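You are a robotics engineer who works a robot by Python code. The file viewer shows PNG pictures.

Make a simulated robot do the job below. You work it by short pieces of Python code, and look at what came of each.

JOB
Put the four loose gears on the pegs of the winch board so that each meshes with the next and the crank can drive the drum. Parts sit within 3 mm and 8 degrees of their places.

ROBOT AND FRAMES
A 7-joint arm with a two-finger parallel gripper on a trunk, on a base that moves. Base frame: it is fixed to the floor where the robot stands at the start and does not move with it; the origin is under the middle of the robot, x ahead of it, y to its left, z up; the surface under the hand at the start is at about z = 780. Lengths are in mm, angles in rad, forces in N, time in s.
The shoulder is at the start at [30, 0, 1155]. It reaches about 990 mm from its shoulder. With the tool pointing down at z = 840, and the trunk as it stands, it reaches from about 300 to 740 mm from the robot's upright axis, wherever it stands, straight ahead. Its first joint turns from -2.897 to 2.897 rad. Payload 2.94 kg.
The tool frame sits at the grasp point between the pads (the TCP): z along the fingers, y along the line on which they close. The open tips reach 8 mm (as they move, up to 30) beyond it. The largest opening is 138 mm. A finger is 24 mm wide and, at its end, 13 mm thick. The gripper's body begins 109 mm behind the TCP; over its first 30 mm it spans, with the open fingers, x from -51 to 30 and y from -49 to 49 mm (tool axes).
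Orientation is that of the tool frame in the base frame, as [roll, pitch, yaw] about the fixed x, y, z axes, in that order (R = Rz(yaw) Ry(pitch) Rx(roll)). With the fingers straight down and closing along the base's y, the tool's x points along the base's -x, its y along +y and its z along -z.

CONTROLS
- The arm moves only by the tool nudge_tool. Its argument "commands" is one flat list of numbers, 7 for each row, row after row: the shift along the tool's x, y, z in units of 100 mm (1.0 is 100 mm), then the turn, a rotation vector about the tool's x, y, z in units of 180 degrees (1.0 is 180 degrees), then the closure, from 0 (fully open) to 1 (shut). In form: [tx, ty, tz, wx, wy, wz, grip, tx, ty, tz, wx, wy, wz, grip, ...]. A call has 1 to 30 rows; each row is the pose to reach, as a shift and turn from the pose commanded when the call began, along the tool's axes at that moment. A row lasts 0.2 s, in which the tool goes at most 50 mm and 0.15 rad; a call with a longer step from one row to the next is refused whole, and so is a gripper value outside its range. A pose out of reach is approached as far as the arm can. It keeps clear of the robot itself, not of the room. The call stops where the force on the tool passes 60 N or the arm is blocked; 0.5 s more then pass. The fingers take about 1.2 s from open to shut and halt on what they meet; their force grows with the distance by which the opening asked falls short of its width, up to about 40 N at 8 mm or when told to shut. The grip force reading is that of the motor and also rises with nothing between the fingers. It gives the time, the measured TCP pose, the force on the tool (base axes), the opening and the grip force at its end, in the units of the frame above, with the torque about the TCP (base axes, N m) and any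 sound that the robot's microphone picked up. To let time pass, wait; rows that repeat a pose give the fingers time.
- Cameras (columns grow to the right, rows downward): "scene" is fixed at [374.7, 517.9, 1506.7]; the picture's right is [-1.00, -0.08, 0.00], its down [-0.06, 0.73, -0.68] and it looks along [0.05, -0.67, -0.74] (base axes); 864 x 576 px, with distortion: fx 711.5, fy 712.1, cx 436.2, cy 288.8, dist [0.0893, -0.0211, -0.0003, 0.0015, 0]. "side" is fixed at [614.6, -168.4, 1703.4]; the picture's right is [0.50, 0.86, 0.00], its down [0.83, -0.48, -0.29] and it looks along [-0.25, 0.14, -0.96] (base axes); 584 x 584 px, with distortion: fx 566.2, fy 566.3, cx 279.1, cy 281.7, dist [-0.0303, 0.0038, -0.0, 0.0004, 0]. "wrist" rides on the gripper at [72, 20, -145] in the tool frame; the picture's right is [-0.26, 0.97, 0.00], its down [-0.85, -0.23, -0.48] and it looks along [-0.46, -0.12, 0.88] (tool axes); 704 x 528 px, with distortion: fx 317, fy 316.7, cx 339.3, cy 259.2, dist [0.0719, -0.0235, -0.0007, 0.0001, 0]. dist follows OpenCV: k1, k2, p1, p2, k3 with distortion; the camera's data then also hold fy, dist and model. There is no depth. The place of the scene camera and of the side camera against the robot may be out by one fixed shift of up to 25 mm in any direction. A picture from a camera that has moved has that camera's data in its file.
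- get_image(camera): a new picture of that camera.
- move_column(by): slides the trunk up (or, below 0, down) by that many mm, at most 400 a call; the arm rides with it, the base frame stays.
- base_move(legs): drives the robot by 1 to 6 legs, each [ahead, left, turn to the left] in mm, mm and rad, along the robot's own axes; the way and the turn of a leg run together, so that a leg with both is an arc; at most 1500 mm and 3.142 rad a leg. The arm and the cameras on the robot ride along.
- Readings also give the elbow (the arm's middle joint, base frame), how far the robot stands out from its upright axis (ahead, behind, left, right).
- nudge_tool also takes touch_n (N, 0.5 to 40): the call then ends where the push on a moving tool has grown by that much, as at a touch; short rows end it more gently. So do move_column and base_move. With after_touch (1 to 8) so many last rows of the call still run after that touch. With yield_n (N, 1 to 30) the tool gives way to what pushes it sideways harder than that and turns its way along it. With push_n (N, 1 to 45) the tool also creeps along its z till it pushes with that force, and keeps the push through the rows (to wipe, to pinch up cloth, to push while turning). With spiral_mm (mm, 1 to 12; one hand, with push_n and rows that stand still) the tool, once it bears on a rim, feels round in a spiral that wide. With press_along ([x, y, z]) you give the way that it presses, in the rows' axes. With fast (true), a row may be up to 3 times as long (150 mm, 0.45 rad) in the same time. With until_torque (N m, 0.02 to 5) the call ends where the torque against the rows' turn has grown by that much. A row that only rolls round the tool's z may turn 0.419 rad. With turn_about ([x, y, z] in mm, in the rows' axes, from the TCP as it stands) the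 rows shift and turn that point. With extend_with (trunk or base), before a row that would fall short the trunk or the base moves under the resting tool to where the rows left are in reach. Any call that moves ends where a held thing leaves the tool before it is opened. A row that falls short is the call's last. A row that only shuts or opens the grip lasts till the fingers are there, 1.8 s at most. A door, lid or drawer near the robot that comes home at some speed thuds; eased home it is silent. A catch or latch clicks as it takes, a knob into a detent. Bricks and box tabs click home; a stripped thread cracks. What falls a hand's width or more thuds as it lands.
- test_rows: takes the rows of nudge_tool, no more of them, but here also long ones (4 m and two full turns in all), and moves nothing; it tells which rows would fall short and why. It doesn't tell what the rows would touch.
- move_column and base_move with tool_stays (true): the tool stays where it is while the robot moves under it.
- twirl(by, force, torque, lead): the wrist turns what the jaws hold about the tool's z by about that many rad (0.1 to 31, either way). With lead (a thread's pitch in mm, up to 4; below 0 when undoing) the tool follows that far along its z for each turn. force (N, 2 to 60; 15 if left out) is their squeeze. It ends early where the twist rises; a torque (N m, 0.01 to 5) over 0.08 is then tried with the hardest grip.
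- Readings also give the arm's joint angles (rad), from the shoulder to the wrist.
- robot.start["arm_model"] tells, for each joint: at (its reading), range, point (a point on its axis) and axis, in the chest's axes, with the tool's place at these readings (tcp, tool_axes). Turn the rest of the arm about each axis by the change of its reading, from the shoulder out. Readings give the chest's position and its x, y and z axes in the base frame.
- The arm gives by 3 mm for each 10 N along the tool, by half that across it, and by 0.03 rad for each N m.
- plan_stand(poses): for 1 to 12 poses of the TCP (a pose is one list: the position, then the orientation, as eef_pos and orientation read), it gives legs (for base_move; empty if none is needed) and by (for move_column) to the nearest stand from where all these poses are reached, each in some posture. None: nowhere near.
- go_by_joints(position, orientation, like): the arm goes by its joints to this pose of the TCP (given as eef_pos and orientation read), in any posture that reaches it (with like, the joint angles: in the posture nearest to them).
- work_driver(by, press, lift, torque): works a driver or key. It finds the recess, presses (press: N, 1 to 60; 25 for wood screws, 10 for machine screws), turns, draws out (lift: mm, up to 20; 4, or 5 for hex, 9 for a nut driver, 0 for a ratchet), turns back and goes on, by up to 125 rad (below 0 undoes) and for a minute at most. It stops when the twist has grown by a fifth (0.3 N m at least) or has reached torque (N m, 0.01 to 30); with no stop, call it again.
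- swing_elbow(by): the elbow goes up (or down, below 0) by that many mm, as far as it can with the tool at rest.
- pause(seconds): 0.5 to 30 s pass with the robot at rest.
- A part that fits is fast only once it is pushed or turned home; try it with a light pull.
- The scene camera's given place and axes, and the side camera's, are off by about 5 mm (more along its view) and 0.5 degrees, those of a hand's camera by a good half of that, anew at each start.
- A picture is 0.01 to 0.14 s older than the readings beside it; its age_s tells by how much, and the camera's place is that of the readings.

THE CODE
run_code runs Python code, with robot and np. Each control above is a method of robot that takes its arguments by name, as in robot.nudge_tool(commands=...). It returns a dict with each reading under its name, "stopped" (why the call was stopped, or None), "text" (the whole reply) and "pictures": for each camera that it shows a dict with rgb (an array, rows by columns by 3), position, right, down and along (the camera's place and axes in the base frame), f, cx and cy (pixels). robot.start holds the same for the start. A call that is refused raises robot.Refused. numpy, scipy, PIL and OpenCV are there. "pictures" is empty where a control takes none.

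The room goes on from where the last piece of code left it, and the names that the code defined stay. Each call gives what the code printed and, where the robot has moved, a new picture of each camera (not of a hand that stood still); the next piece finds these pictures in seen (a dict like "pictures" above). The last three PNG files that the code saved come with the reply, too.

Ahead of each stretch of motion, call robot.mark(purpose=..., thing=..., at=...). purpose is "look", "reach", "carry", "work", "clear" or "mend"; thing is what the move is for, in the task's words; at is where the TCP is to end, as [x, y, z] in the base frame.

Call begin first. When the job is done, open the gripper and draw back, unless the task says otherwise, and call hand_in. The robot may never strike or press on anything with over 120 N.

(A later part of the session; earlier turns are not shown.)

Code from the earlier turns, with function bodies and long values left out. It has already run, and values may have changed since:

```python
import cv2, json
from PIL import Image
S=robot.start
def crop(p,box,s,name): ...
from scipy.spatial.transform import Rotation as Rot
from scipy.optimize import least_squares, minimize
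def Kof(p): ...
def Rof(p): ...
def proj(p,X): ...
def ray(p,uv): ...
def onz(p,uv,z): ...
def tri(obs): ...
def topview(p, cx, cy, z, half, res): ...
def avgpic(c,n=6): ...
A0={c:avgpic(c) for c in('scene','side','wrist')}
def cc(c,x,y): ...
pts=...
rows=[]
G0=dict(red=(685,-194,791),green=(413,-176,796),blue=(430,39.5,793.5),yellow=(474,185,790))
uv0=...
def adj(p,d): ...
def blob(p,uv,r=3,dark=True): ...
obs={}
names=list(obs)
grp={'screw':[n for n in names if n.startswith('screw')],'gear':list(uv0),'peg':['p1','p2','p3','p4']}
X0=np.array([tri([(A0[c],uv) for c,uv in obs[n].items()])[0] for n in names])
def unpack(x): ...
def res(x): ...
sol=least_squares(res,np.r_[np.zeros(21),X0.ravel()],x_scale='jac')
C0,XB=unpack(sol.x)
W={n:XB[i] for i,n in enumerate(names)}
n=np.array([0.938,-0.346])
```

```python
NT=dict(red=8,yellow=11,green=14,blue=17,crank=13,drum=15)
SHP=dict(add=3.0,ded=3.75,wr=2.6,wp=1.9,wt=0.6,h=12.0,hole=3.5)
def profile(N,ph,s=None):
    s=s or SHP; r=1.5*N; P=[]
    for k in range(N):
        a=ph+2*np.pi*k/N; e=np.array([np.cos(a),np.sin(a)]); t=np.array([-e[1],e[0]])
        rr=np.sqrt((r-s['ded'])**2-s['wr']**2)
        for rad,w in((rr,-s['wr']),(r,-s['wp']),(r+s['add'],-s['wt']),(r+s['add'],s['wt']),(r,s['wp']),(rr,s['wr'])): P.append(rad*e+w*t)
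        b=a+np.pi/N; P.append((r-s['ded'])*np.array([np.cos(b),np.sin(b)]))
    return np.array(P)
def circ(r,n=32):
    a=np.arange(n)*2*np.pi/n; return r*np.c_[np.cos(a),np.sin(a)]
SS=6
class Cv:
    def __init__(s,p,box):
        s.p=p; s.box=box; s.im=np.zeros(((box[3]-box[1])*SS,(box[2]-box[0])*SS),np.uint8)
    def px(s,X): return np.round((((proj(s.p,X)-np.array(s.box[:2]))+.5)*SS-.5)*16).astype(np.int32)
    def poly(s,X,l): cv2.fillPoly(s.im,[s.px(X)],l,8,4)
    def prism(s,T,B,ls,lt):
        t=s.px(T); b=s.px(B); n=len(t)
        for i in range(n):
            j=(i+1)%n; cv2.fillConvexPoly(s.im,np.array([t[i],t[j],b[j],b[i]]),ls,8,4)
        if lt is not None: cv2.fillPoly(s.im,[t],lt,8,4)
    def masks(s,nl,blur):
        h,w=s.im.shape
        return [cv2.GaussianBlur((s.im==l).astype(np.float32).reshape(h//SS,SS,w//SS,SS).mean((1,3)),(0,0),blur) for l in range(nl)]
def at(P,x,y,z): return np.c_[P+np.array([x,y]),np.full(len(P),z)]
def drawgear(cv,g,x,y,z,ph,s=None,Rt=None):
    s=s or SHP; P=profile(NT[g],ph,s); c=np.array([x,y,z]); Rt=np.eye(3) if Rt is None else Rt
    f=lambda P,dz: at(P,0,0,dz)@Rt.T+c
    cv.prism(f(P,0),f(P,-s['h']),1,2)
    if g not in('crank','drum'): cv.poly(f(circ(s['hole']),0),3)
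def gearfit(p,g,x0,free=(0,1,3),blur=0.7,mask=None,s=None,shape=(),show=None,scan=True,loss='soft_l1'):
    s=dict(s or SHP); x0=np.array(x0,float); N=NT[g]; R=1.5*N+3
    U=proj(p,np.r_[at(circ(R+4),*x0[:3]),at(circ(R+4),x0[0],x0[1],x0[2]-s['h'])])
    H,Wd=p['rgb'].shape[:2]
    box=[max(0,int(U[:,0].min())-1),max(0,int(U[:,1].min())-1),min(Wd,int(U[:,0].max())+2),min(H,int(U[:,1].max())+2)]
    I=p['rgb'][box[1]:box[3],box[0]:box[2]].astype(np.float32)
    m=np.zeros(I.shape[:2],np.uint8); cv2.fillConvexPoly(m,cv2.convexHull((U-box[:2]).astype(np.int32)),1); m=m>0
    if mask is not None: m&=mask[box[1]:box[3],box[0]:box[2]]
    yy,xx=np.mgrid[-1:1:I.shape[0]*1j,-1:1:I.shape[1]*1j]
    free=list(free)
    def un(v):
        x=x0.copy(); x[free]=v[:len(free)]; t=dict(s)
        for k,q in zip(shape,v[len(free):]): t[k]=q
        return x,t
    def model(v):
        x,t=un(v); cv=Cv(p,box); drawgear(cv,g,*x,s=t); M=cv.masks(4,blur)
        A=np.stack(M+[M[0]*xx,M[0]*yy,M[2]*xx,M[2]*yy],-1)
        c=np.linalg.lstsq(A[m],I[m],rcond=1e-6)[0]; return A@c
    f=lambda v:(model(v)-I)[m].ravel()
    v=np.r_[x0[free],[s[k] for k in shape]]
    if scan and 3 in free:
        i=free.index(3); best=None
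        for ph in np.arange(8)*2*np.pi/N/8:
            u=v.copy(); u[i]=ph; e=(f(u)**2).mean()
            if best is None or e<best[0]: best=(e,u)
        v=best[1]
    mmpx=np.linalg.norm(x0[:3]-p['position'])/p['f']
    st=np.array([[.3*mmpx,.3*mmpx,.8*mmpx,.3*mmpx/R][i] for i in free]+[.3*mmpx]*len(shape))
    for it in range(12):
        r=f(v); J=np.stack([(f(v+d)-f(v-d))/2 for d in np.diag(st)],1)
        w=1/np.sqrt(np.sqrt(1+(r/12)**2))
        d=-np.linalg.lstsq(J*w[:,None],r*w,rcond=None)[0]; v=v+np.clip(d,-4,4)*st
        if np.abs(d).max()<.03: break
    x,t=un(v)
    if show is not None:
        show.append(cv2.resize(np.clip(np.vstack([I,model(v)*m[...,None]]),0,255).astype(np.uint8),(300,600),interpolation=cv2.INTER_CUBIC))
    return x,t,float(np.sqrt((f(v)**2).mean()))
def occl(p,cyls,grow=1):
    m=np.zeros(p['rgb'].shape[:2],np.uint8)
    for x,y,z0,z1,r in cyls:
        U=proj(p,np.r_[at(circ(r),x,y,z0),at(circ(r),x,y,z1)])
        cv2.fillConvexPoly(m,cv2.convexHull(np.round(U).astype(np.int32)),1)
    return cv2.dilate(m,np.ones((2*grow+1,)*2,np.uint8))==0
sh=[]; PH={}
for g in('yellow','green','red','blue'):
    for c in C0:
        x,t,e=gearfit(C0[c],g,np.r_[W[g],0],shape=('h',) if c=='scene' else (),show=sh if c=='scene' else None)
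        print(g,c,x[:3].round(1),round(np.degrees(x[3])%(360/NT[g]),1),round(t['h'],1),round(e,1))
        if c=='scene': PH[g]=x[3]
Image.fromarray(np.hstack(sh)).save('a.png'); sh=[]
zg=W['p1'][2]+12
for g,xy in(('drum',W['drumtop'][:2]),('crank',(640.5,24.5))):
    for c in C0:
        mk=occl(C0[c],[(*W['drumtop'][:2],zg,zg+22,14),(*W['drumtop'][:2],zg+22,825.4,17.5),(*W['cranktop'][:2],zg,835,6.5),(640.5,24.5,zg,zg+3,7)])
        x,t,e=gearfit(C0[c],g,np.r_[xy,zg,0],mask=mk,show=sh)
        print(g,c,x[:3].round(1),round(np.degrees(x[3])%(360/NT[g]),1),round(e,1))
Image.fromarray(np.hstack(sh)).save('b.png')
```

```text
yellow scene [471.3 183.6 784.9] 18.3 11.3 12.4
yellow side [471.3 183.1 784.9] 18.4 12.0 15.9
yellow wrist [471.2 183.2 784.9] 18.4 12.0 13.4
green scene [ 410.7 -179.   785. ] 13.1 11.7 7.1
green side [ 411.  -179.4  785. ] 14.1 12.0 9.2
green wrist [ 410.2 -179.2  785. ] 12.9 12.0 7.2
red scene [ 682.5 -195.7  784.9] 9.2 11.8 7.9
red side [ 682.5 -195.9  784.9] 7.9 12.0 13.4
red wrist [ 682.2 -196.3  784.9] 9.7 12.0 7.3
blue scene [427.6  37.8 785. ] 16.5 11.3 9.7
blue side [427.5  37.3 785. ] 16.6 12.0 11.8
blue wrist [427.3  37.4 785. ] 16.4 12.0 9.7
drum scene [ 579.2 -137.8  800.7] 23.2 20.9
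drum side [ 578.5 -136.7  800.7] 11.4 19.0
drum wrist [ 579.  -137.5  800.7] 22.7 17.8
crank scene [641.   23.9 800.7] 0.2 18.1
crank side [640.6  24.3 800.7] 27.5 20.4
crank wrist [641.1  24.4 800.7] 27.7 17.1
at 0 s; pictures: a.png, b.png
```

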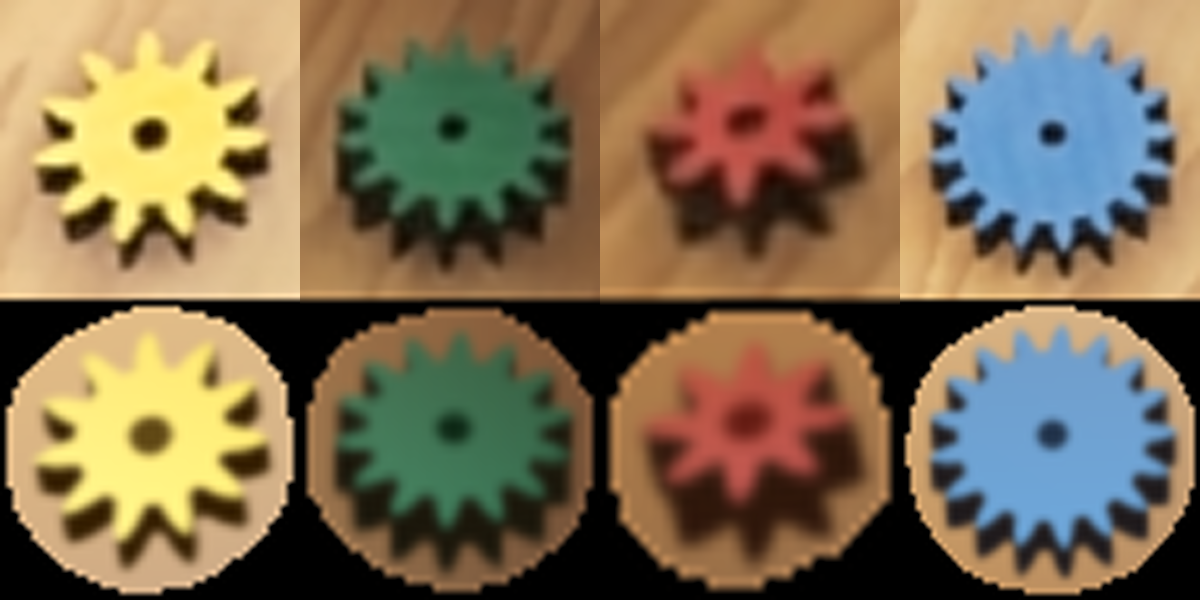

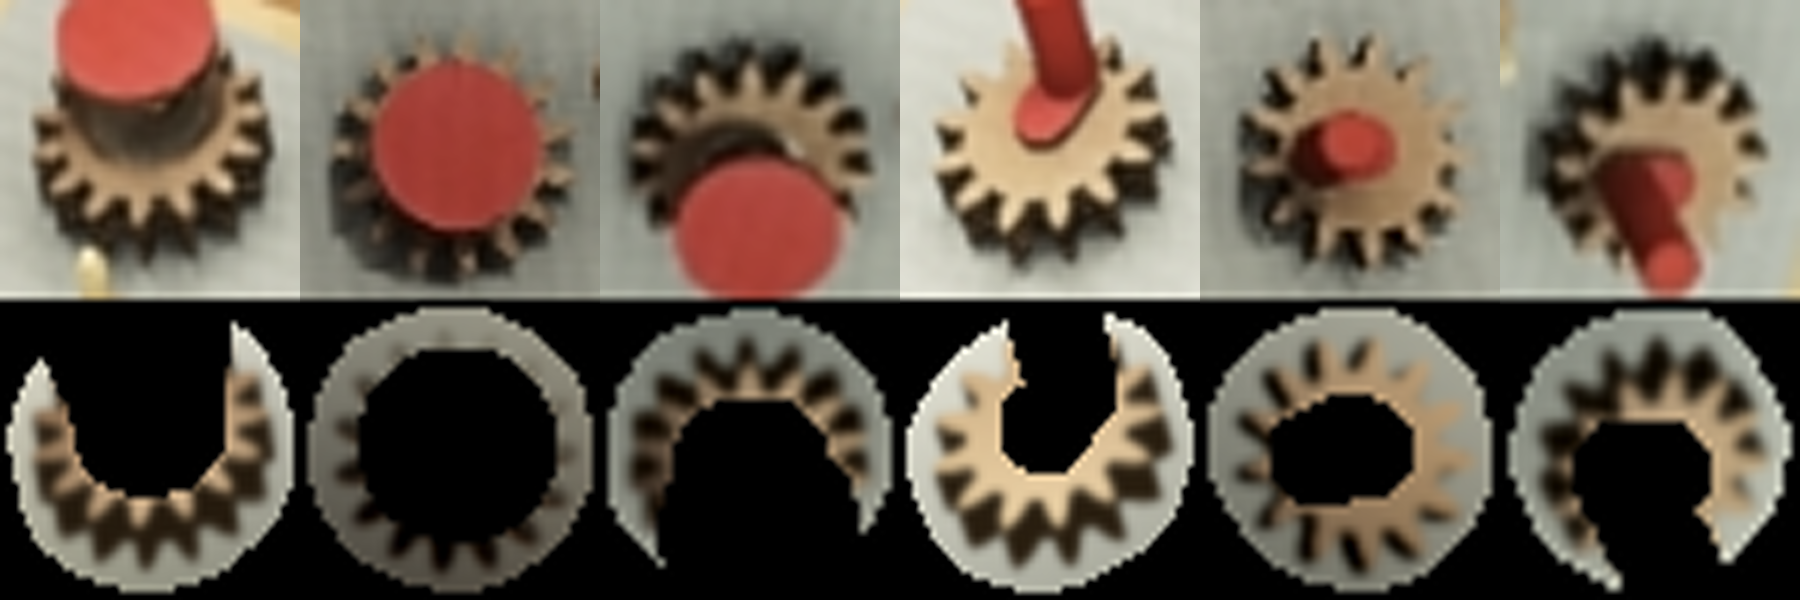

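```python
POS=dict(drum=np.array([578.9,-137.4]),yellow=W['p1'][:2],green=W['p2'][:2],red=W['p3'][:2],blue=W['p4'][:2],crank=np.array([640.9,24.2]))
CH=['drum','yellow','green','red','blue','crank']
def nextph(A,a,B,POS=POS):
    d=POS[B]-POS[A]; th=np.degrees(np.arctan2(d[1],d[0]))
    uA=(a-th)*NT[A]/360
    return (th+180+(0.5-uA)*360/NT[B])%(360/NT[B])
def chain(a,POS=POS):
    o={'drum':a}
    for A,B in zip(CH,CH[1:]): o[B]=nextph(A,o[A],B,POS)
    return o
print(chain(23.0))
for A,B in zip(CH,CH[1:]): print(A,B,np.linalg.norm(POS[A]-POS[B]).round(1),1.5*(NT[A]+NT[B]))
def fclear(g,psi,placed,off=0,opn=5):
    # clearance of the fingers from placed gears' tips / empty pegs; psi = heading of tool x
    R=1.5*NT[g]+3; ex=np.array([np.cos(np.radians(psi)),np.sin(np.radians(psi))]); ey=np.array([ex[1],-ex[0]]); o={}
    for n in CH:
        if n==g: continue
        r=1.5*NT[n]+3 if n in placed else 3
        d=POS[n]-POS[g]; x=abs(d@ex-off); y=abs(d@ey)
        c=np.hypot(max(x-12,0),max(R*np.cos(np.pi/NT[g])-y,y-(R+14+opn),0))-r
        if c<12:o[n]=round(c,1)
    return o
ph=chain(23.0); placed=['drum','crank']
for g in CH[1:5]:
    N=NT[g]; step=360/N if N%2==0 else 180/N
    base=ph[g]+90+(180/N if N%2==0 else 0)
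    print(g)
    for k in range(-40,40):
        psi=base+k*step
        if 20<psi<130: print('   ',round(psi,1),fclear(g,psi,placed))
    placed.append(g)
```

```text
{'drum': 23.0, 'yellow': np.float64(2.61658256364354), 'green': np.float64(15.88032202336911), 'red': np.float64(27.51564508971319), 'blue': np.float64(9.285397600642444), 'crank': np.float64(27.524858902255787)}
drum yellow 40.3 39.0
yellow green 38.4 37.5
green red 33.6 33.0
red blue 38.3 37.5
blue crank 46.0 45.0
yellow
    27.2 {'drum': np.float64(-15.2)}
    43.5 {'drum': np.float64(-6.6)}
    59.9 {'drum': np.float64(-0.4)}
    76.3 {'drum': np.float64(5.6)}
    92.6 {'drum': np.float64(5.0), 'green': np.float64(3.6)}
    109.0 {'drum': np.float64(-1.0), 'green': np.float64(-3.0)}
    125.3 {'drum': np.float64(-7.4), 'green': np.float64(-3.0)}
green
    41.6 {'yellow': np.float64(11.3), 'red': np.float64(5.6)}
    67.3 {'yellow': np.float64(-0.3)}
    93.0 {'yellow': np.float64(-13.1)}
    118.7 {'drum': np.float64(4.0), 'yellow': np.float64(-19.5)}
red
    50.0 {'green': np.float64(-11.7), 'blue': np.float64(8.8)}
    95.0 {'green': np.float64(1.3)}
blue
    25.2 {'green': np.float64(-1.0), 'red': np.float64(-15.0)}
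    35.8 {'green': np.float64(2.8), 'red': np.float64(-11.3)}
    46.3 {'green': np.float64(9.7), 'red': np.float64(-5.1)}
    56.9 {'red': np.float64(0.3)}
    67.5 {'red': np.float64(5.8), 'crank': np.float64(7.7)}
    78.1 {'red': np.float64(11.4), 'crank': np.float64(2.3)}
    88.7 {'crank': np.float64(-3.4)}
    99.3 {'crank': np.float64(-10.2)}
    109.9 {'crank': np.float64(-17.8)}
    120.5 {'crank': np.float64(-22.5)}
at 0 s; pictures: none, as the robot has not moved
```

```python
def Rpsi(psi):
    a=np.radians(psi); ex=np.array([np.cos(a),np.sin(a),0]); ez=np.array([0,0,-1.]); return np.c_[ex,np.cross(ez,ex),ez]
def pose(r): return np.array(r['eef_pos'],float),Rot.from_euler('xyz',r['orientation']).as_matrix()
def psi_of(R): return np.degrees(np.arctan2(R[1,0],R[0,0]))%360
ST=dict(r=S,grip=0.0); ST['p'],ST['R']=pose(S); ST['R']=Rpsi(180)
LOG=[]
def row(p,R,g):
    return list(ST['R'].T@(np.asarray(p)-ST['p'])/100)+list(Rot.from_matrix(ST['R'].T@R).as_rotvec()/np.pi)+[float(g)]
def path(ctrl,R1,g1=None,vmax=42,wmax=.125,gspan=(0,.8),rspan=(0,1),nmin=2):
    # Bezier from the commanded pose through control points, eased in and out
    C=np.array([ST['p']]+[np.array(c,float) for c in ctrl]); g0=ST['grip']; g1=g0 if g1 is None else g1
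    t=np.linspace(0,1,400)[:,None,None]; B=np.repeat(C[None],400,0)
    while B.shape[1]>1: B=(1-t)*B[:,:-1]+t*B[:,1:]
    B=B[:,0]; L=np.r_[0,np.cumsum(np.linalg.norm(np.diff(B,axis=0),axis=1))]+np.linspace(0,1e-6,400)
    rv=Rot.from_matrix(ST['R'].T@R1).as_rotvec()
    for n in range(nmin,31):
        u=(np.arange(n)+.5)/n; v=np.minimum(1,np.minimum(u,1-u)/.25); s=np.cumsum(v)/v.sum()
        P=np.stack([np.interp(s*L[-1],L,B[:,i]) for i in range(3)],1)
        sr=np.clip((s-rspan[0])/(rspan[1]-rspan[0]),0,1)
        if np.linalg.norm(np.diff(np.r_[C[:1],P],axis=0),axis=1).max()<=vmax and np.diff(np.r_[0,sr]).max()*np.linalg.norm(rv)<=wmax: break
    else: raise Exception('too long')
    sg=np.clip((s-gspan[0])/(gspan[1]-gspan[0]),0,1)
    return [(P[i],ST['R']@Rot.from_rotvec(rv*sr[i]).as_matrix(),g0+(g1-g0)*sg[i]) for i in range(n)]
def flat(wp): return [float(x) for w in wp for x in row(*w)]
def go(wp,**k):
    r=robot.nudge_tool(commands=flat(wp),**k); ST['r']=r; LOG.append(r)
    p,R=pose(r)
    if r['stopped'] is None: ST['p'],ST['R'],ST['grip']=np.array(wp[-1][0]),wp[-1][1],wp[-1][2]
    else: ST['p'],ST['R']=p,R
    print('t',r['time'],'stopped',r['stopped'],'pos',p,'err',(p-wp[-1][0]).round(1),'psi',psi_of(R).round(2),'rot err',np.degrees(Rot.from_matrix(R@wp[-1][1].T).as_rotvec()).round(2),'F',r['ft_force'],'T',r['ft_torque'],'w',r['gripper_width'],'ff',r['finger_force'])
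    return r
tests=[((471,183,865),92),((471,183,808),92),((583,-97,880),76),((583,-97,820),76),((411,-179,808),65),((616,-77,820),42),((682.5,-196,870),122),((682.5,-196,808),122),((614,-44,820),95),((427,38,808),75),((606,-6,820),67)]
print(robot.test_rows(commands=flat([(p,Rpsi(a),.5) for p,a in tests]))['text'])
wp=path([(430,60,1080),(471.3,183.3,960),(471.3,183.3,868)],Rpsi(92),.55)
print(len(wp),robot.test_rows(commands=flat(wp))['text'])
```

```text
every row is in reach
17 every row is in reach
at 0 s; pictures: scene, wrist, side
```

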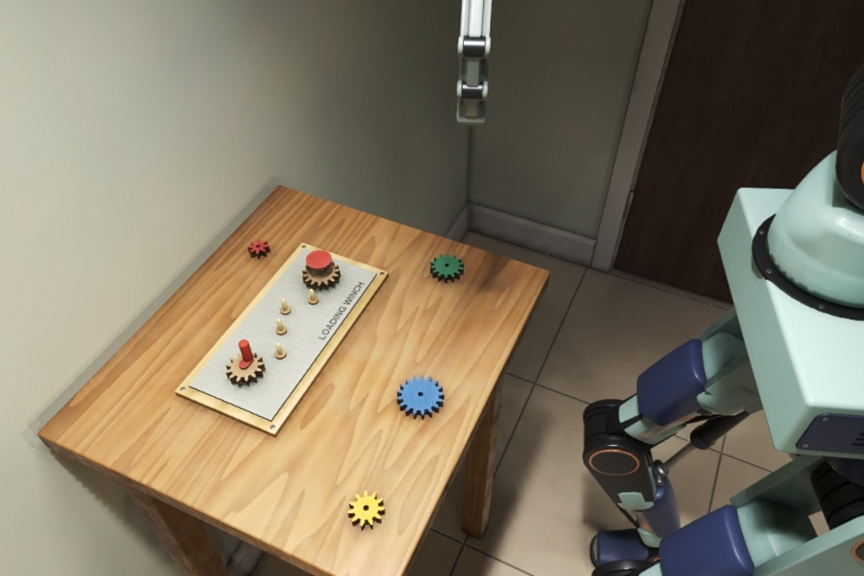

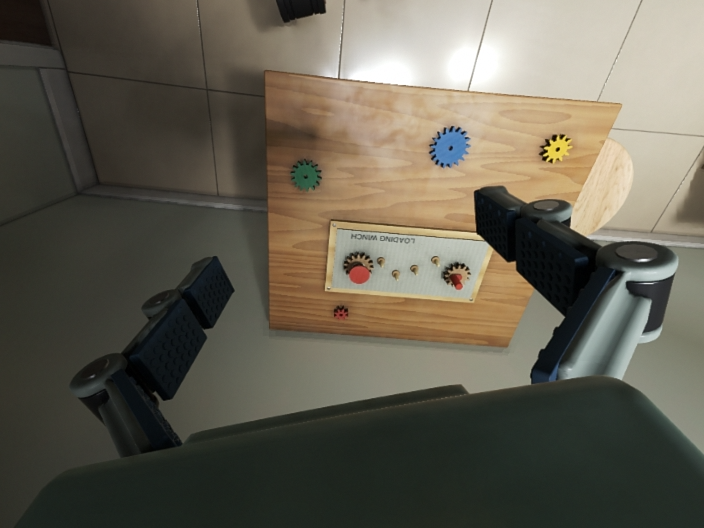

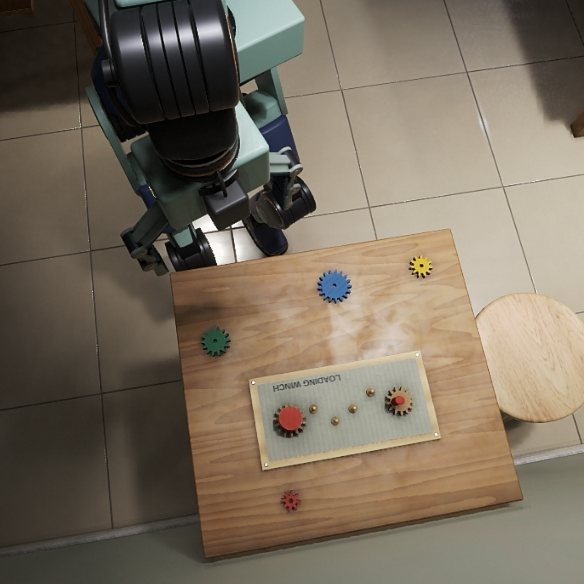

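```python
robot.mark(purpose='reach',thing='yellow gear',at=[471,183,808])
wp=path([(430,60,1080),(471.3,183.3,960),(471.3,183.3,860)],Rpsi(92),.57)
r=go(wp); print(r['text'])
V=[dict(r=S,pics=A0)]
def snap(n=5):
    v=dict(r=ST['r'],pics={c:avgpic(c,n) for c in('wrist','scene','side')},cmd=(ST['p'].copy(),ST['R'].copy())); V.append(v)
    p,R=pose(v['r']); w=v['pics']['wrist']
    print('view',len(V)-1,'cam in tool',(R.T@(w['position']-p)).round(2),(Rof(w)@R).round(4).tolist())
    return v['pics']
A1=snap()
```

```text
t 3.9 stopped None pos [469.4 183.  859.7] err [-1.9 -0.3 -0.3] psi 91.96 rot err [-0.11 -0.04 -0.04] F [-0.8, -0.7, 0.5] T [-0.02, 0.02, 0.01] w 59.2 ff 0.0
time: 3.9
eef_pos: [469.4, 183.0, 859.7]
orientation: [3.141, 0.002, 1.605]
ft_force: [-0.8, -0.7, 0.5]
ft_torque: [-0.02, 0.02, 0.01]
gripper_width: 59.2
finger_force: 0.0
joint angles: [-0.394, 0.703, 0.003, 1.866, -0.007, 0.574, 1.937]
elbow: [268.0, 100.8, 1409.2]
joints allow a turn about the tool's z of: [1.92, -5.76]
trunk travel left (down, up): [-375.0, 79.0]
robot x, y, heading: [-5.3, -0.9, -0.002]
stands out: [522.0, 283.0, 283.0, 283.0]
chest position: [0.0, -1.2, 1155.4]
chest axes: [[1.0, 0.0, 0.0], [0.0, 1.0, 0.0], [0.0, 0.0, 1.0]]
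view 1 cam in tool [  71.39   19.35 -145.73] [[-0.2608, 0.9654, 0.0016], [-0.8494, -0.2286, -0.4756], [-0.4588, -0.1254, 0.8796]]
at 4 s; pictures: scene, wrist, side
```

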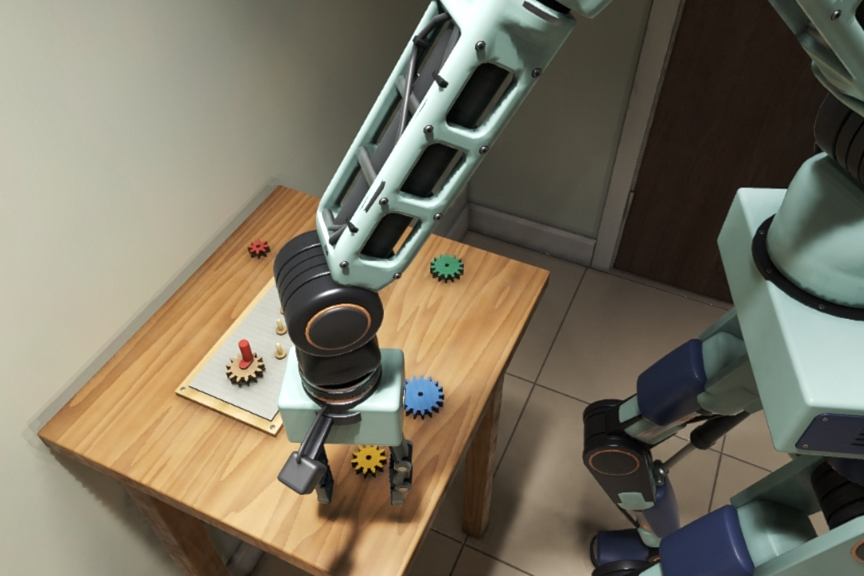

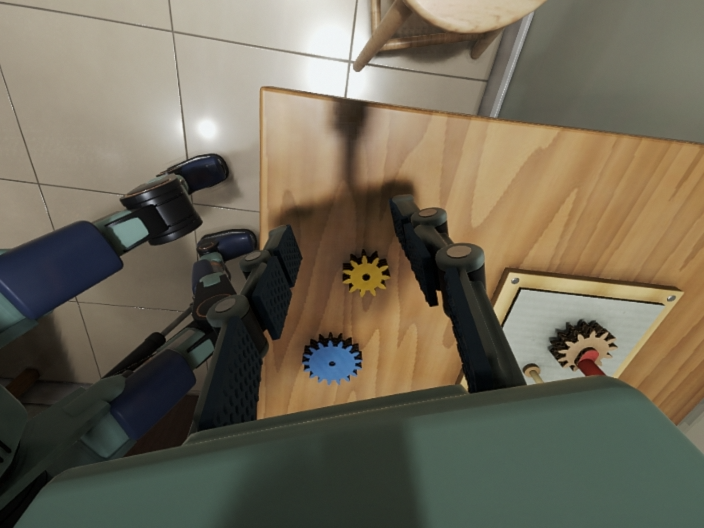

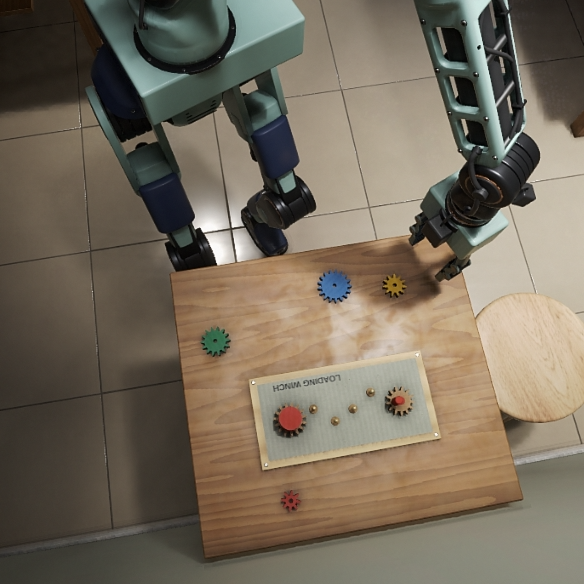

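```python
def fixcam(p,c):
    q=dict(C0[c]); q['rgb']=p['rgb']; return q
sc,sd,wr=fixcam(A1['scene'],'scene'),fixcam(A1['side'],'side'),A1['wrist']
X,e=tri([(sc,blob(sc,(369,459),3.2)),(sd,blob(sd,(394,285),2.6))]); print(X,e)
sh=[]
for g,X0_ in(('yellow',X),('blue',W['blue']),('green',W['green']),('red',W['red'])):
    for nm,c in(('scene',sc),('side',sd),('wrist',wr)):
        if nm=='wrist' and g in('green','red'): continue
        X1=np.r_[X0_[:2],785]
        if nm=='wrist': X1=onz(wr,blob(wr,(365,276) if g=='yellow' else (332,363),4),785)
        x,t,e=gearfit(c,g,np.r_[X1,0],free=(0,1,2,3) if nm=='wrist' else (0,1,3),show=sh if g=='yellow' or nm=='wrist' else None)
        print(g,nm,x[:3].round(1),round(np.degrees(x[3])%(360/NT[g]),1),round(e,1))
Image.fromarray(np.hstack(sh)).save('a.png')
crop(wr,(230,170,490,400),4,'b.png')
d=np.abs(A1['side']['rgb'].astype(int)-A0['side']['rgb']).max(2); Image.fromarray(np.clip(d*4,0,255).astype(np.uint8)).save('c.png')
```

```text
[477.13451931 125.19630721 784.81895361] [array([ 0.1, -0. ]), array([0.1, 0. ])]
yellow scene [477.2 125.3 785. ] 18.5 12.4
yellow side [477.1 124.8 785. ] 18.7 10.8
yellow wrist [476.3 119.3 786.8] 18.4 8.6
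blue scene [427.4  37.7 785. ] 16.3 30.8
blue side [427.5  37.4 785. ] 16.5 13.7
blue wrist [426.3  31.5 786.3] 16.4 9.6
green scene [ 410.7 -179.   785. ] 13.2 9.2
green side [ 411.  -179.4  785. ] 13.7 10.3
red scene [ 682.5 -195.7  785. ] 9.2 7.9
red side [ 682.5 -196.   785. ] 8.1 13.3
at 4 s; pictures: a.png, b.png, c.png
```

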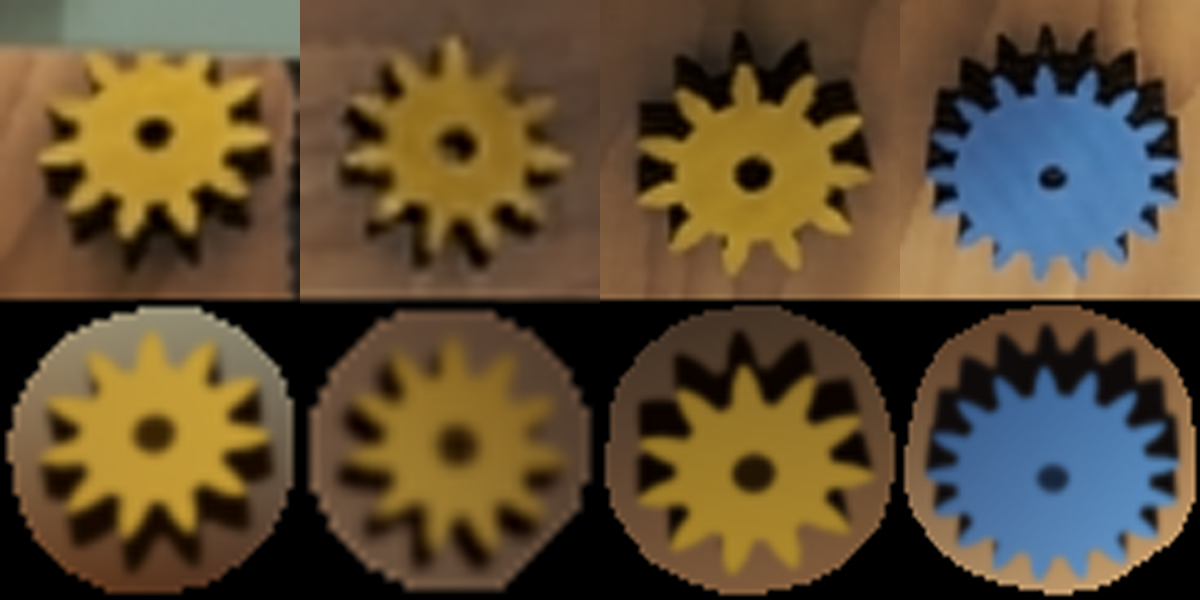

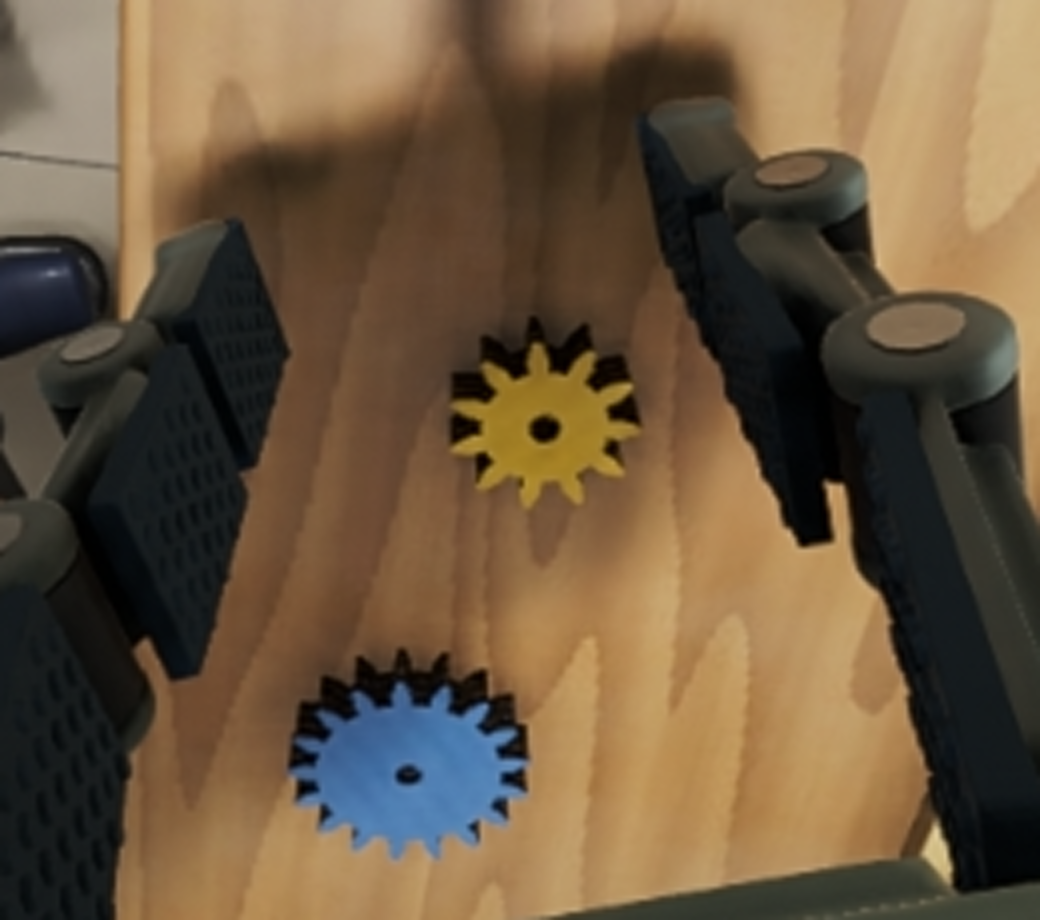

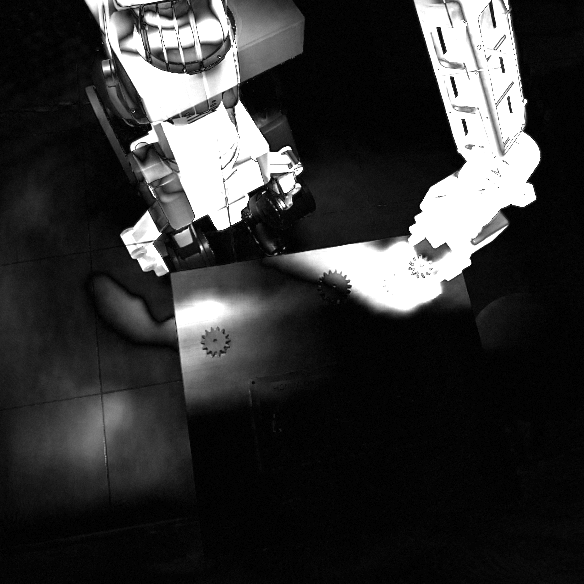

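```python
def tile(items,s,name,gam=.6):
    ims=[]
    for p,(u,v),h in items:
        im=cv2.resize(np.ascontiguousarray(p['rgb'][v-h:v+h,u-h:u+h]),None,fx=s,fy=s,interpolation=cv2.INTER_CUBIC)
        ims.append((255*(im/255.)**gam).astype(np.uint8))
    Image.fromarray(np.hstack(ims)).save(name)
tile([(A0['wrist'],(215,280),35),(A0['wrist'],(490,215),35)],10,'a.png')
tile([(wr,(285,250),35),(wr,(405,220),35)],10,'b.png')
crop(wr,(480,255,700,400),6,'c.png')
```

```text
at 4 s; pictures: a.png, b.png, c.png
```

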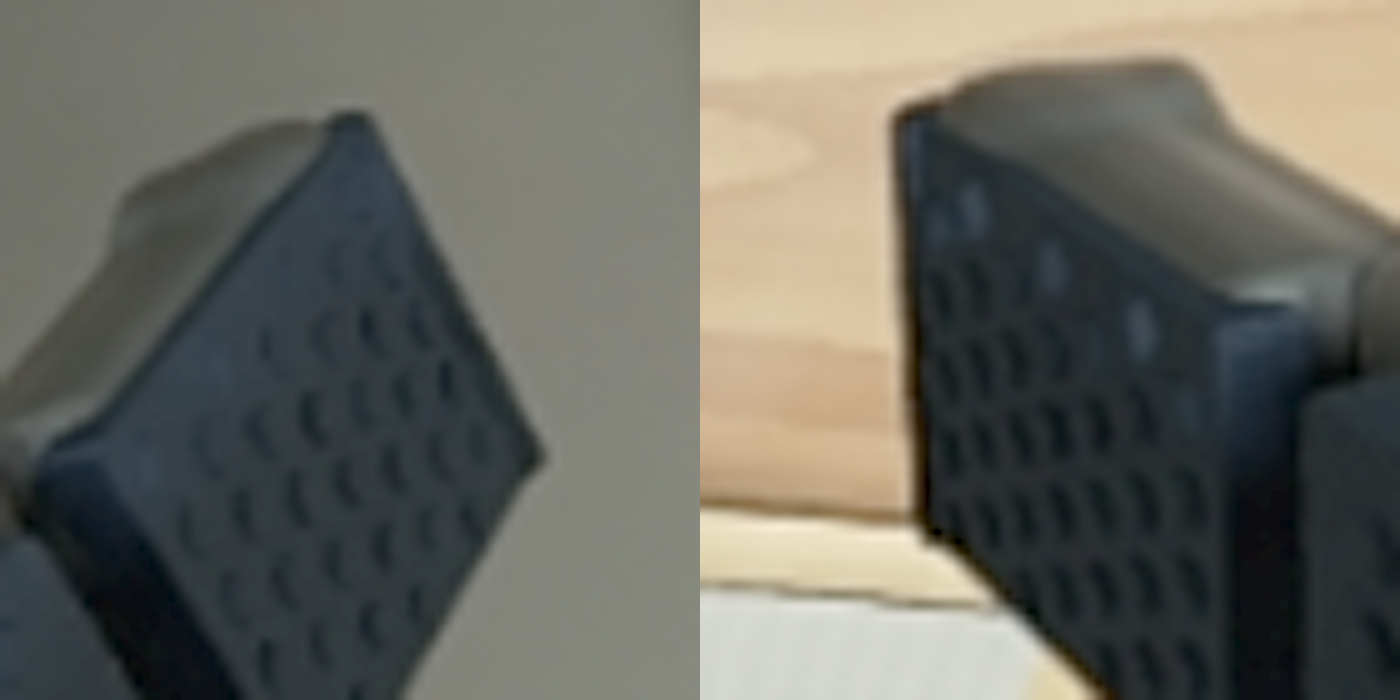

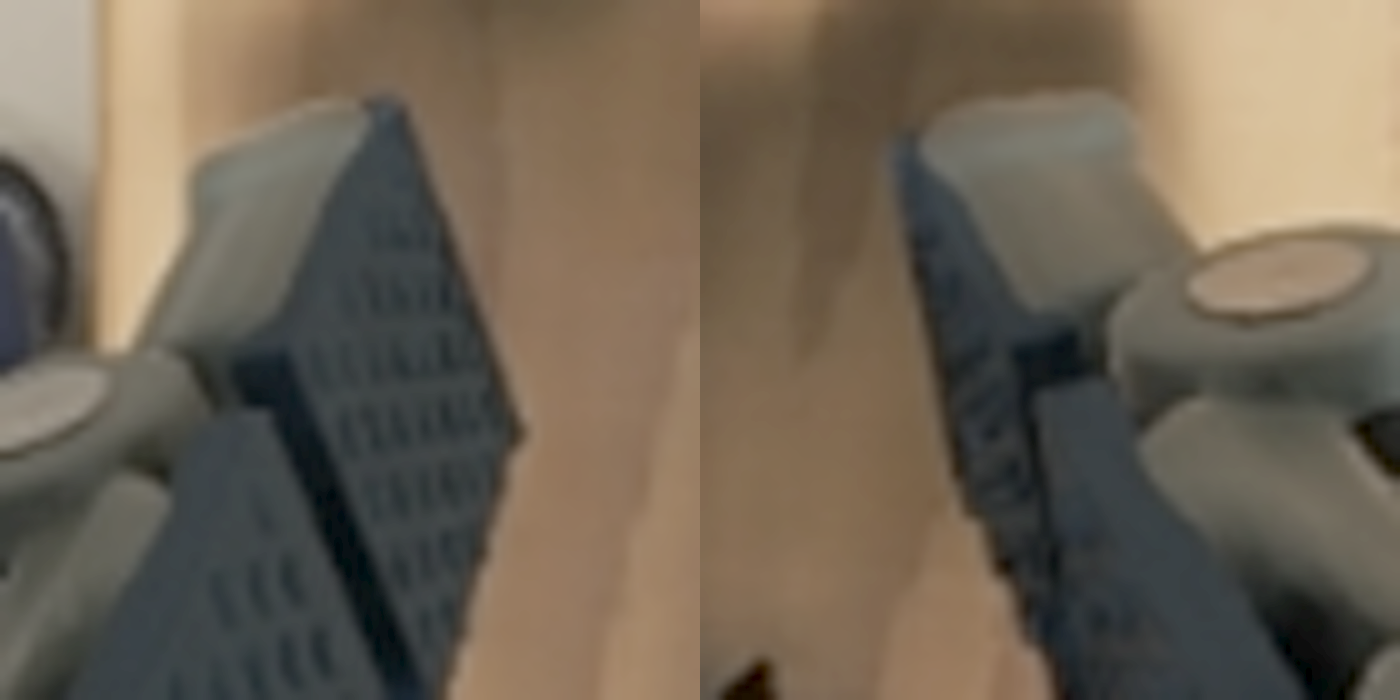

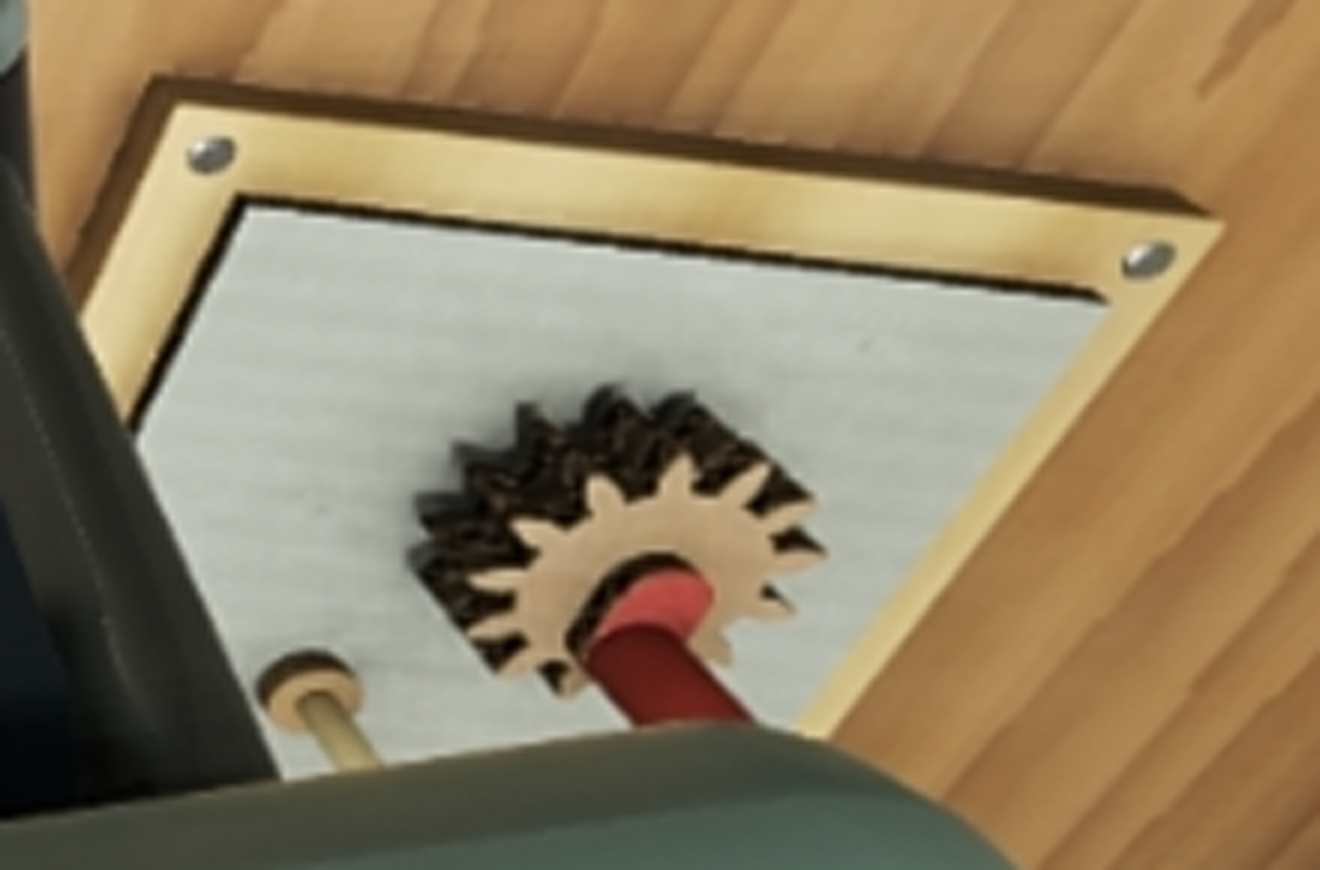

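```python
sh=[]
xY,t,e=gearfit(wr,'yellow',[476.3,119.3,786.8,np.radians(18.4)],free=(0,1,2,3),shape=('ded','wr','wp','wt','h','hole'),show=sh,scan=False,blur=.6); print(xY,t,e)
xB,t2,e=gearfit(wr,'blue',[426.3,31.5,786.3,np.radians(16.4)],free=(0,1,2,3),shape=('ded','wr','wp','wt','h','hole'),show=sh,scan=False,blur=.6); print(xB,t2,e)
Image.fromarray(np.hstack(sh)).save('a.png')
SHP={k:(t[k]+t2[k])/2 for k in t}; SHP['h']=12.
def tp(c,h,x,y,s=10): return np.array([c[0]-h+(x+.5)/s-.5,c[1]-h+(y+.5)/s-.5])
FT=[(0,+1,-1,tp((215,280),35,368,108)),(0,-1,-1,tp((215,280),35,548,458)),(0,+1,1,tp((490,215),35,193,108)),(0,-1,1,tp((490,215),35,218,535)),
    (1,+1,-1,tp((285,250),35,400,92)),(1,-1,-1,tp((285,250),35,526,435)),(1,+1,1,tp((405,220),35,190,140)),(1,-1,1,tp((405,220),35,262,505))]
OB=[]  # (camera or view index, point, uv, sigma)
for n in names:
    for c,uv in obs[n].items():
        if n in uv0:
            x,_,_=gearfit(C0[c],n,np.r_[W[n],PH[n]],scan=False); uv=proj(C0[c],x[:3])
        OB.append((0 if c=='wrist' else c,n if n!='yellow' else 'yellow0',uv,.2 if n in uv0 else .4))
OB+=[('scene','yellow',proj(sc,np.array([477.2,125.3,785])),.2),('side','yellow',proj(sd,np.array([477.1,124.8,785])),.2),(1,'yellow',proj(wr,xY[:3]),.2),(1,'blue',proj(wr,xB[:3]),.2)]
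c6=lambda x,y:np.array([480+(x+.5)/6-.5,255+(y+.5)/6-.5])
OB+=[(1,'screw_crank_near',c6(211,155),.4),(1,'screw_crank_far',c6(1148,260),.4),(1,'p4',c6(314,700),.4)]
CT0=dict(position=np.array([72.,19.6,-145.]),right=np.array([-0.2608,0.9654,0.0011]),down=np.array([-0.8493,-0.229,-0.4757]),along=np.array([-0.459,-0.125,0.8796]),**{k:wr[k] for k in('f','fy','cx','cy','dist')})
def wcam(ct,p,R,rgb=None):
    q=dict(ct); q['position']=p+R@ct['position']
    for k in('right','down','along'): q[k]=R@ct[k]
    q['rgb']=rgb; return q
def vpose(v):
    p,R=pose(v['r']); w=v['pics']['wrist']
    R2=Rof(w).T@Rof(CT0); p2=w['position']-R2@CT0['position']
    return (p+p2)/2,Rot.from_matrix([R,R2]).mean().as_matrix()
WG=dict(W); WG['yellow0']=W['yellow']; WG['yellow']=np.array([477.1,125,785])
EXTRA=[]
def BA(verbose=True):
    global CT,CF,VP,WG,TIPZ
    nm=sorted({o[1] for o in OB}); nv=len(V); vp=[vpose(v) for v in V]
    fv=sorted({f[0] for f in FT})
    def un(x):
        ct=adj(CT0,x[0:6]); cf={'scene':adj(A0['scene'],x[9:15]+np.r_[x[6:9],0,0,0]),'side':adj(A0['side'],x[15:21]+np.r_[x[6:9],0,0,0])}
        d=x[21:21+6*nv].reshape(nv,6); P=[(vp[i][0]+d[i,:3],Rot.from_rotvec(d[i,3:]).as_matrix()@vp[i][1]) for i in range(nv)]
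        o=21+6*nv; X=dict(zip(nm,x[o:o+3*len(nm)].reshape(-1,3))); return ct,cf,d,P,X,x[o+3*len(nm):]
    def res(x,split=False):
        ct,cf,d,P,X,f=un(x); cams=dict(cf); r=[]
        for i in range(nv): cams[i]=wcam(ct,*P[i])
        for c,n,uv,s in OB: r+=list((proj(cams[c],X[n])-uv)/s)
        for i,sx,sy,uv in FT: r+=list((proj(ct,np.array([sx*f[0],sy*(V[i]['r']['gripper_width']/2+f[1]),f[2+fv.index(i)]]))-uv)/.6)
        if split: return np.array(r).reshape(-1,2)
        for l in([n for n in nm if n.startswith('screw')],[n for n in nm if n in('yellow0','yellow','red','green','blue')],['p1','p2','p3','p4'],[n for n in nm if n.startswith('tip')],[n for n in nm if n.startswith('plate')]):
            if l: z=np.array([X[n][2] for n in l]); r+=list((z-z.mean())/.1)
        for e in EXTRA: r+=list(e(X,P,ct))
        r+=list(x[:3]/2.5)+list(x[3:6]/.004)+list(x[6:9]/14)
        for o in(9,15): r+=list(x[o:o+3]/4)+list(x[o+3:o+6]/.006)
        r+=list((d/np.array([.8,.8,.8,.0012,.0012,.0012])).ravel())+[(f[0]-11.5)/1,f[1]/1,(f[2]-8)/1.]
        return np.array(r)
    x0=np.r_[np.zeros(21+6*nv),np.ravel([WG[n] for n in nm]),11.5,0,[8]+[26]*(len(fv)-1)]
    s=least_squares(res,x0,x_scale='jac',loss='soft_l1',f_scale=2); CT,CF,d,VP,X,f=un(s.x); WG.update(X); TIPZ=f
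    if verbose:
        print('cost',s.cost,'cam in tool',CT['position'].round(2),np.degrees(s.x[3:6]).round(2),'finger',f.round(2)); print('view corr',(d*[1,1,1,57.3,57.3,57.3]).round(2))
        for n in nm: print(n,X[n].round(2))
        rr=res(s.x,True)
        for o,q in zip(OB+FT,rr):
            if np.abs(q).max()>2: print('big',o[:2],q.round(1))
BA()
print(VP[1][0],ST['p'])
```

```text
[4.76256134e+02 1.19210733e+02 7.86747590e+02 3.22215237e-01] {'add': 3.0, 'ded': np.float64(3.5314714868531576), 'wr': np.float64(2.0353779145191715), 'wp': np.float64(2.0787784272923298), 'wt': np.float64(0.6661169765258371), 'h': np.float64(12.105603115792972), 'hole': np.float64(3.0547250080600334)} 7.434370421949928
[4.26388573e+02 3.17939736e+01 7.86641225e+02 2.85148387e-01] {'add': 3.0, 'ded': np.float64(3.4354513791515378), 'wr': np.float64(2.1839740240210443), 'wp': np.float64(2.0085692576692837), 'wt': np.float64(0.6796650936081978), 'h': np.float64(11.722652740937265), 'hole': np.float64(2.927495892918743)} 9.101284274982792
cost 10.658915134815373 cam in tool [  72.82   17.68 -147.02] [0.06 0.05 0.02] finger [11.85  0.2   8.25 29.02]
view corr [[-0.36  0.09  0.19  0.01  0.    0.  ]
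 [ 0.39 -0.07 -0.16  0.    0.02  0.02]]
blue [425.24  34.78 789.9 ]
cranktop [633.22  13.23 839.59]
drumtop [ 574.79 -138.36  830.52]
green [ 408.24 -180.41  789.91]
p1 [579.64 -99.15 794.14]
p2 [612.11 -79.21 794.15]
p3 [609.94 -45.93 794.14]
p4 [602.5   -8.81 794.15]
red [ 677.91 -197.33  789.91]
screw_crank_far [707.64  45.8  787.25]
screw_crank_near [589.75  89.74 787.25]
screw_drum_far [ 614.48 -203.7   787.26]
screw_drum_near [ 496.49 -159.83  787.26]
yellow [474.64 121.52 789.91]
yellow0 [468.88 179.36 789.91]
[469.64002472 182.63702748 859.90624824] [471.3 183.3 860. ]
at 4 s; pictures: a.png
```

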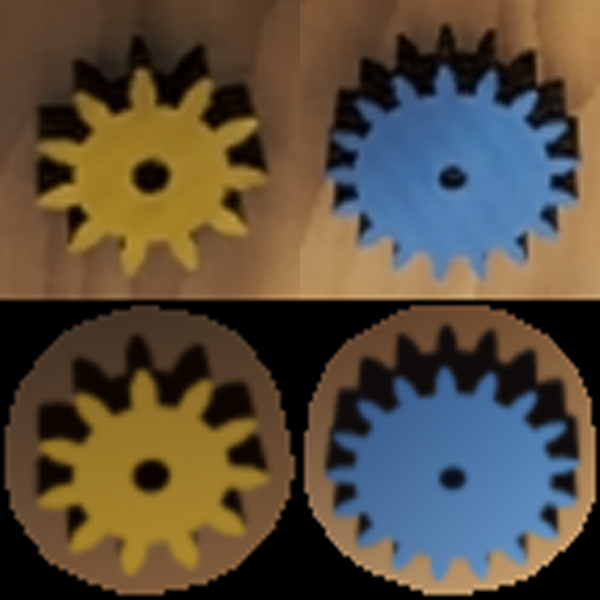

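```python
ST['p']=ST['p']+np.array([-1.7,-0.8,0])
robot.mark(purpose='reach',thing='yellow gear',at=[474.6,121.5,811.5])
r=go(path([(474.6,121.5,852),(474.6,121.5,825)],Rpsi(92.1),.61,vmax=22))
A=snap()
def look(g,X,ph,free=(0,1,2,3),mask=None,show=None,v=-1):
    # gear pose from the hand camera, the hand taken at its commanded pose
    w=wcam(CT,*V[v]['cmd'],V[v]['pics']['wrist']['rgb'])
    x,t,e=gearfit(w,g,np.r_[X,np.radians(ph)],free=free,blur=.6,mask=mask,show=show,scan=False)
    print(g,'free',free,x[:3].round(2),'phase',round(np.degrees(x[3])%(360/NT[g]),2),'rms',round(e,1)); return x,w
sh=[]
x,w=look('yellow',WG['yellow'],18.4,show=sh); look('yellow',WG['yellow'],18.4,free=(0,1,3))
Image.fromarray(np.hstack(sh)).save('a.png')
```

```text
t 5.8 stopped None pos [475.5 124.1 824.5] err [ 0.9  2.6 -0.5] psi 92.07 rot err [ 0.12 -0.03 -0.03] F [0.2, -0.1, -0.4] T [0.01, 0.02, -0.02] w 53.3 ff 0.0
view 2 cam in tool [  69.88   18.12 -144.05] [[-0.2623, 0.965, -0.001], [-0.8483, -0.231, -0.4765], [-0.4601, -0.1241, 0.8791]]
yellow free (0, 1, 2, 3) [473.85 121.1  790.52] phase 18.7 rms 23.2
yellow free (0, 1, 3) [473.77 120.88 789.91] phase 18.69 rms 23.2
at 6 s; pictures: scene, wrist, side, a.png
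```

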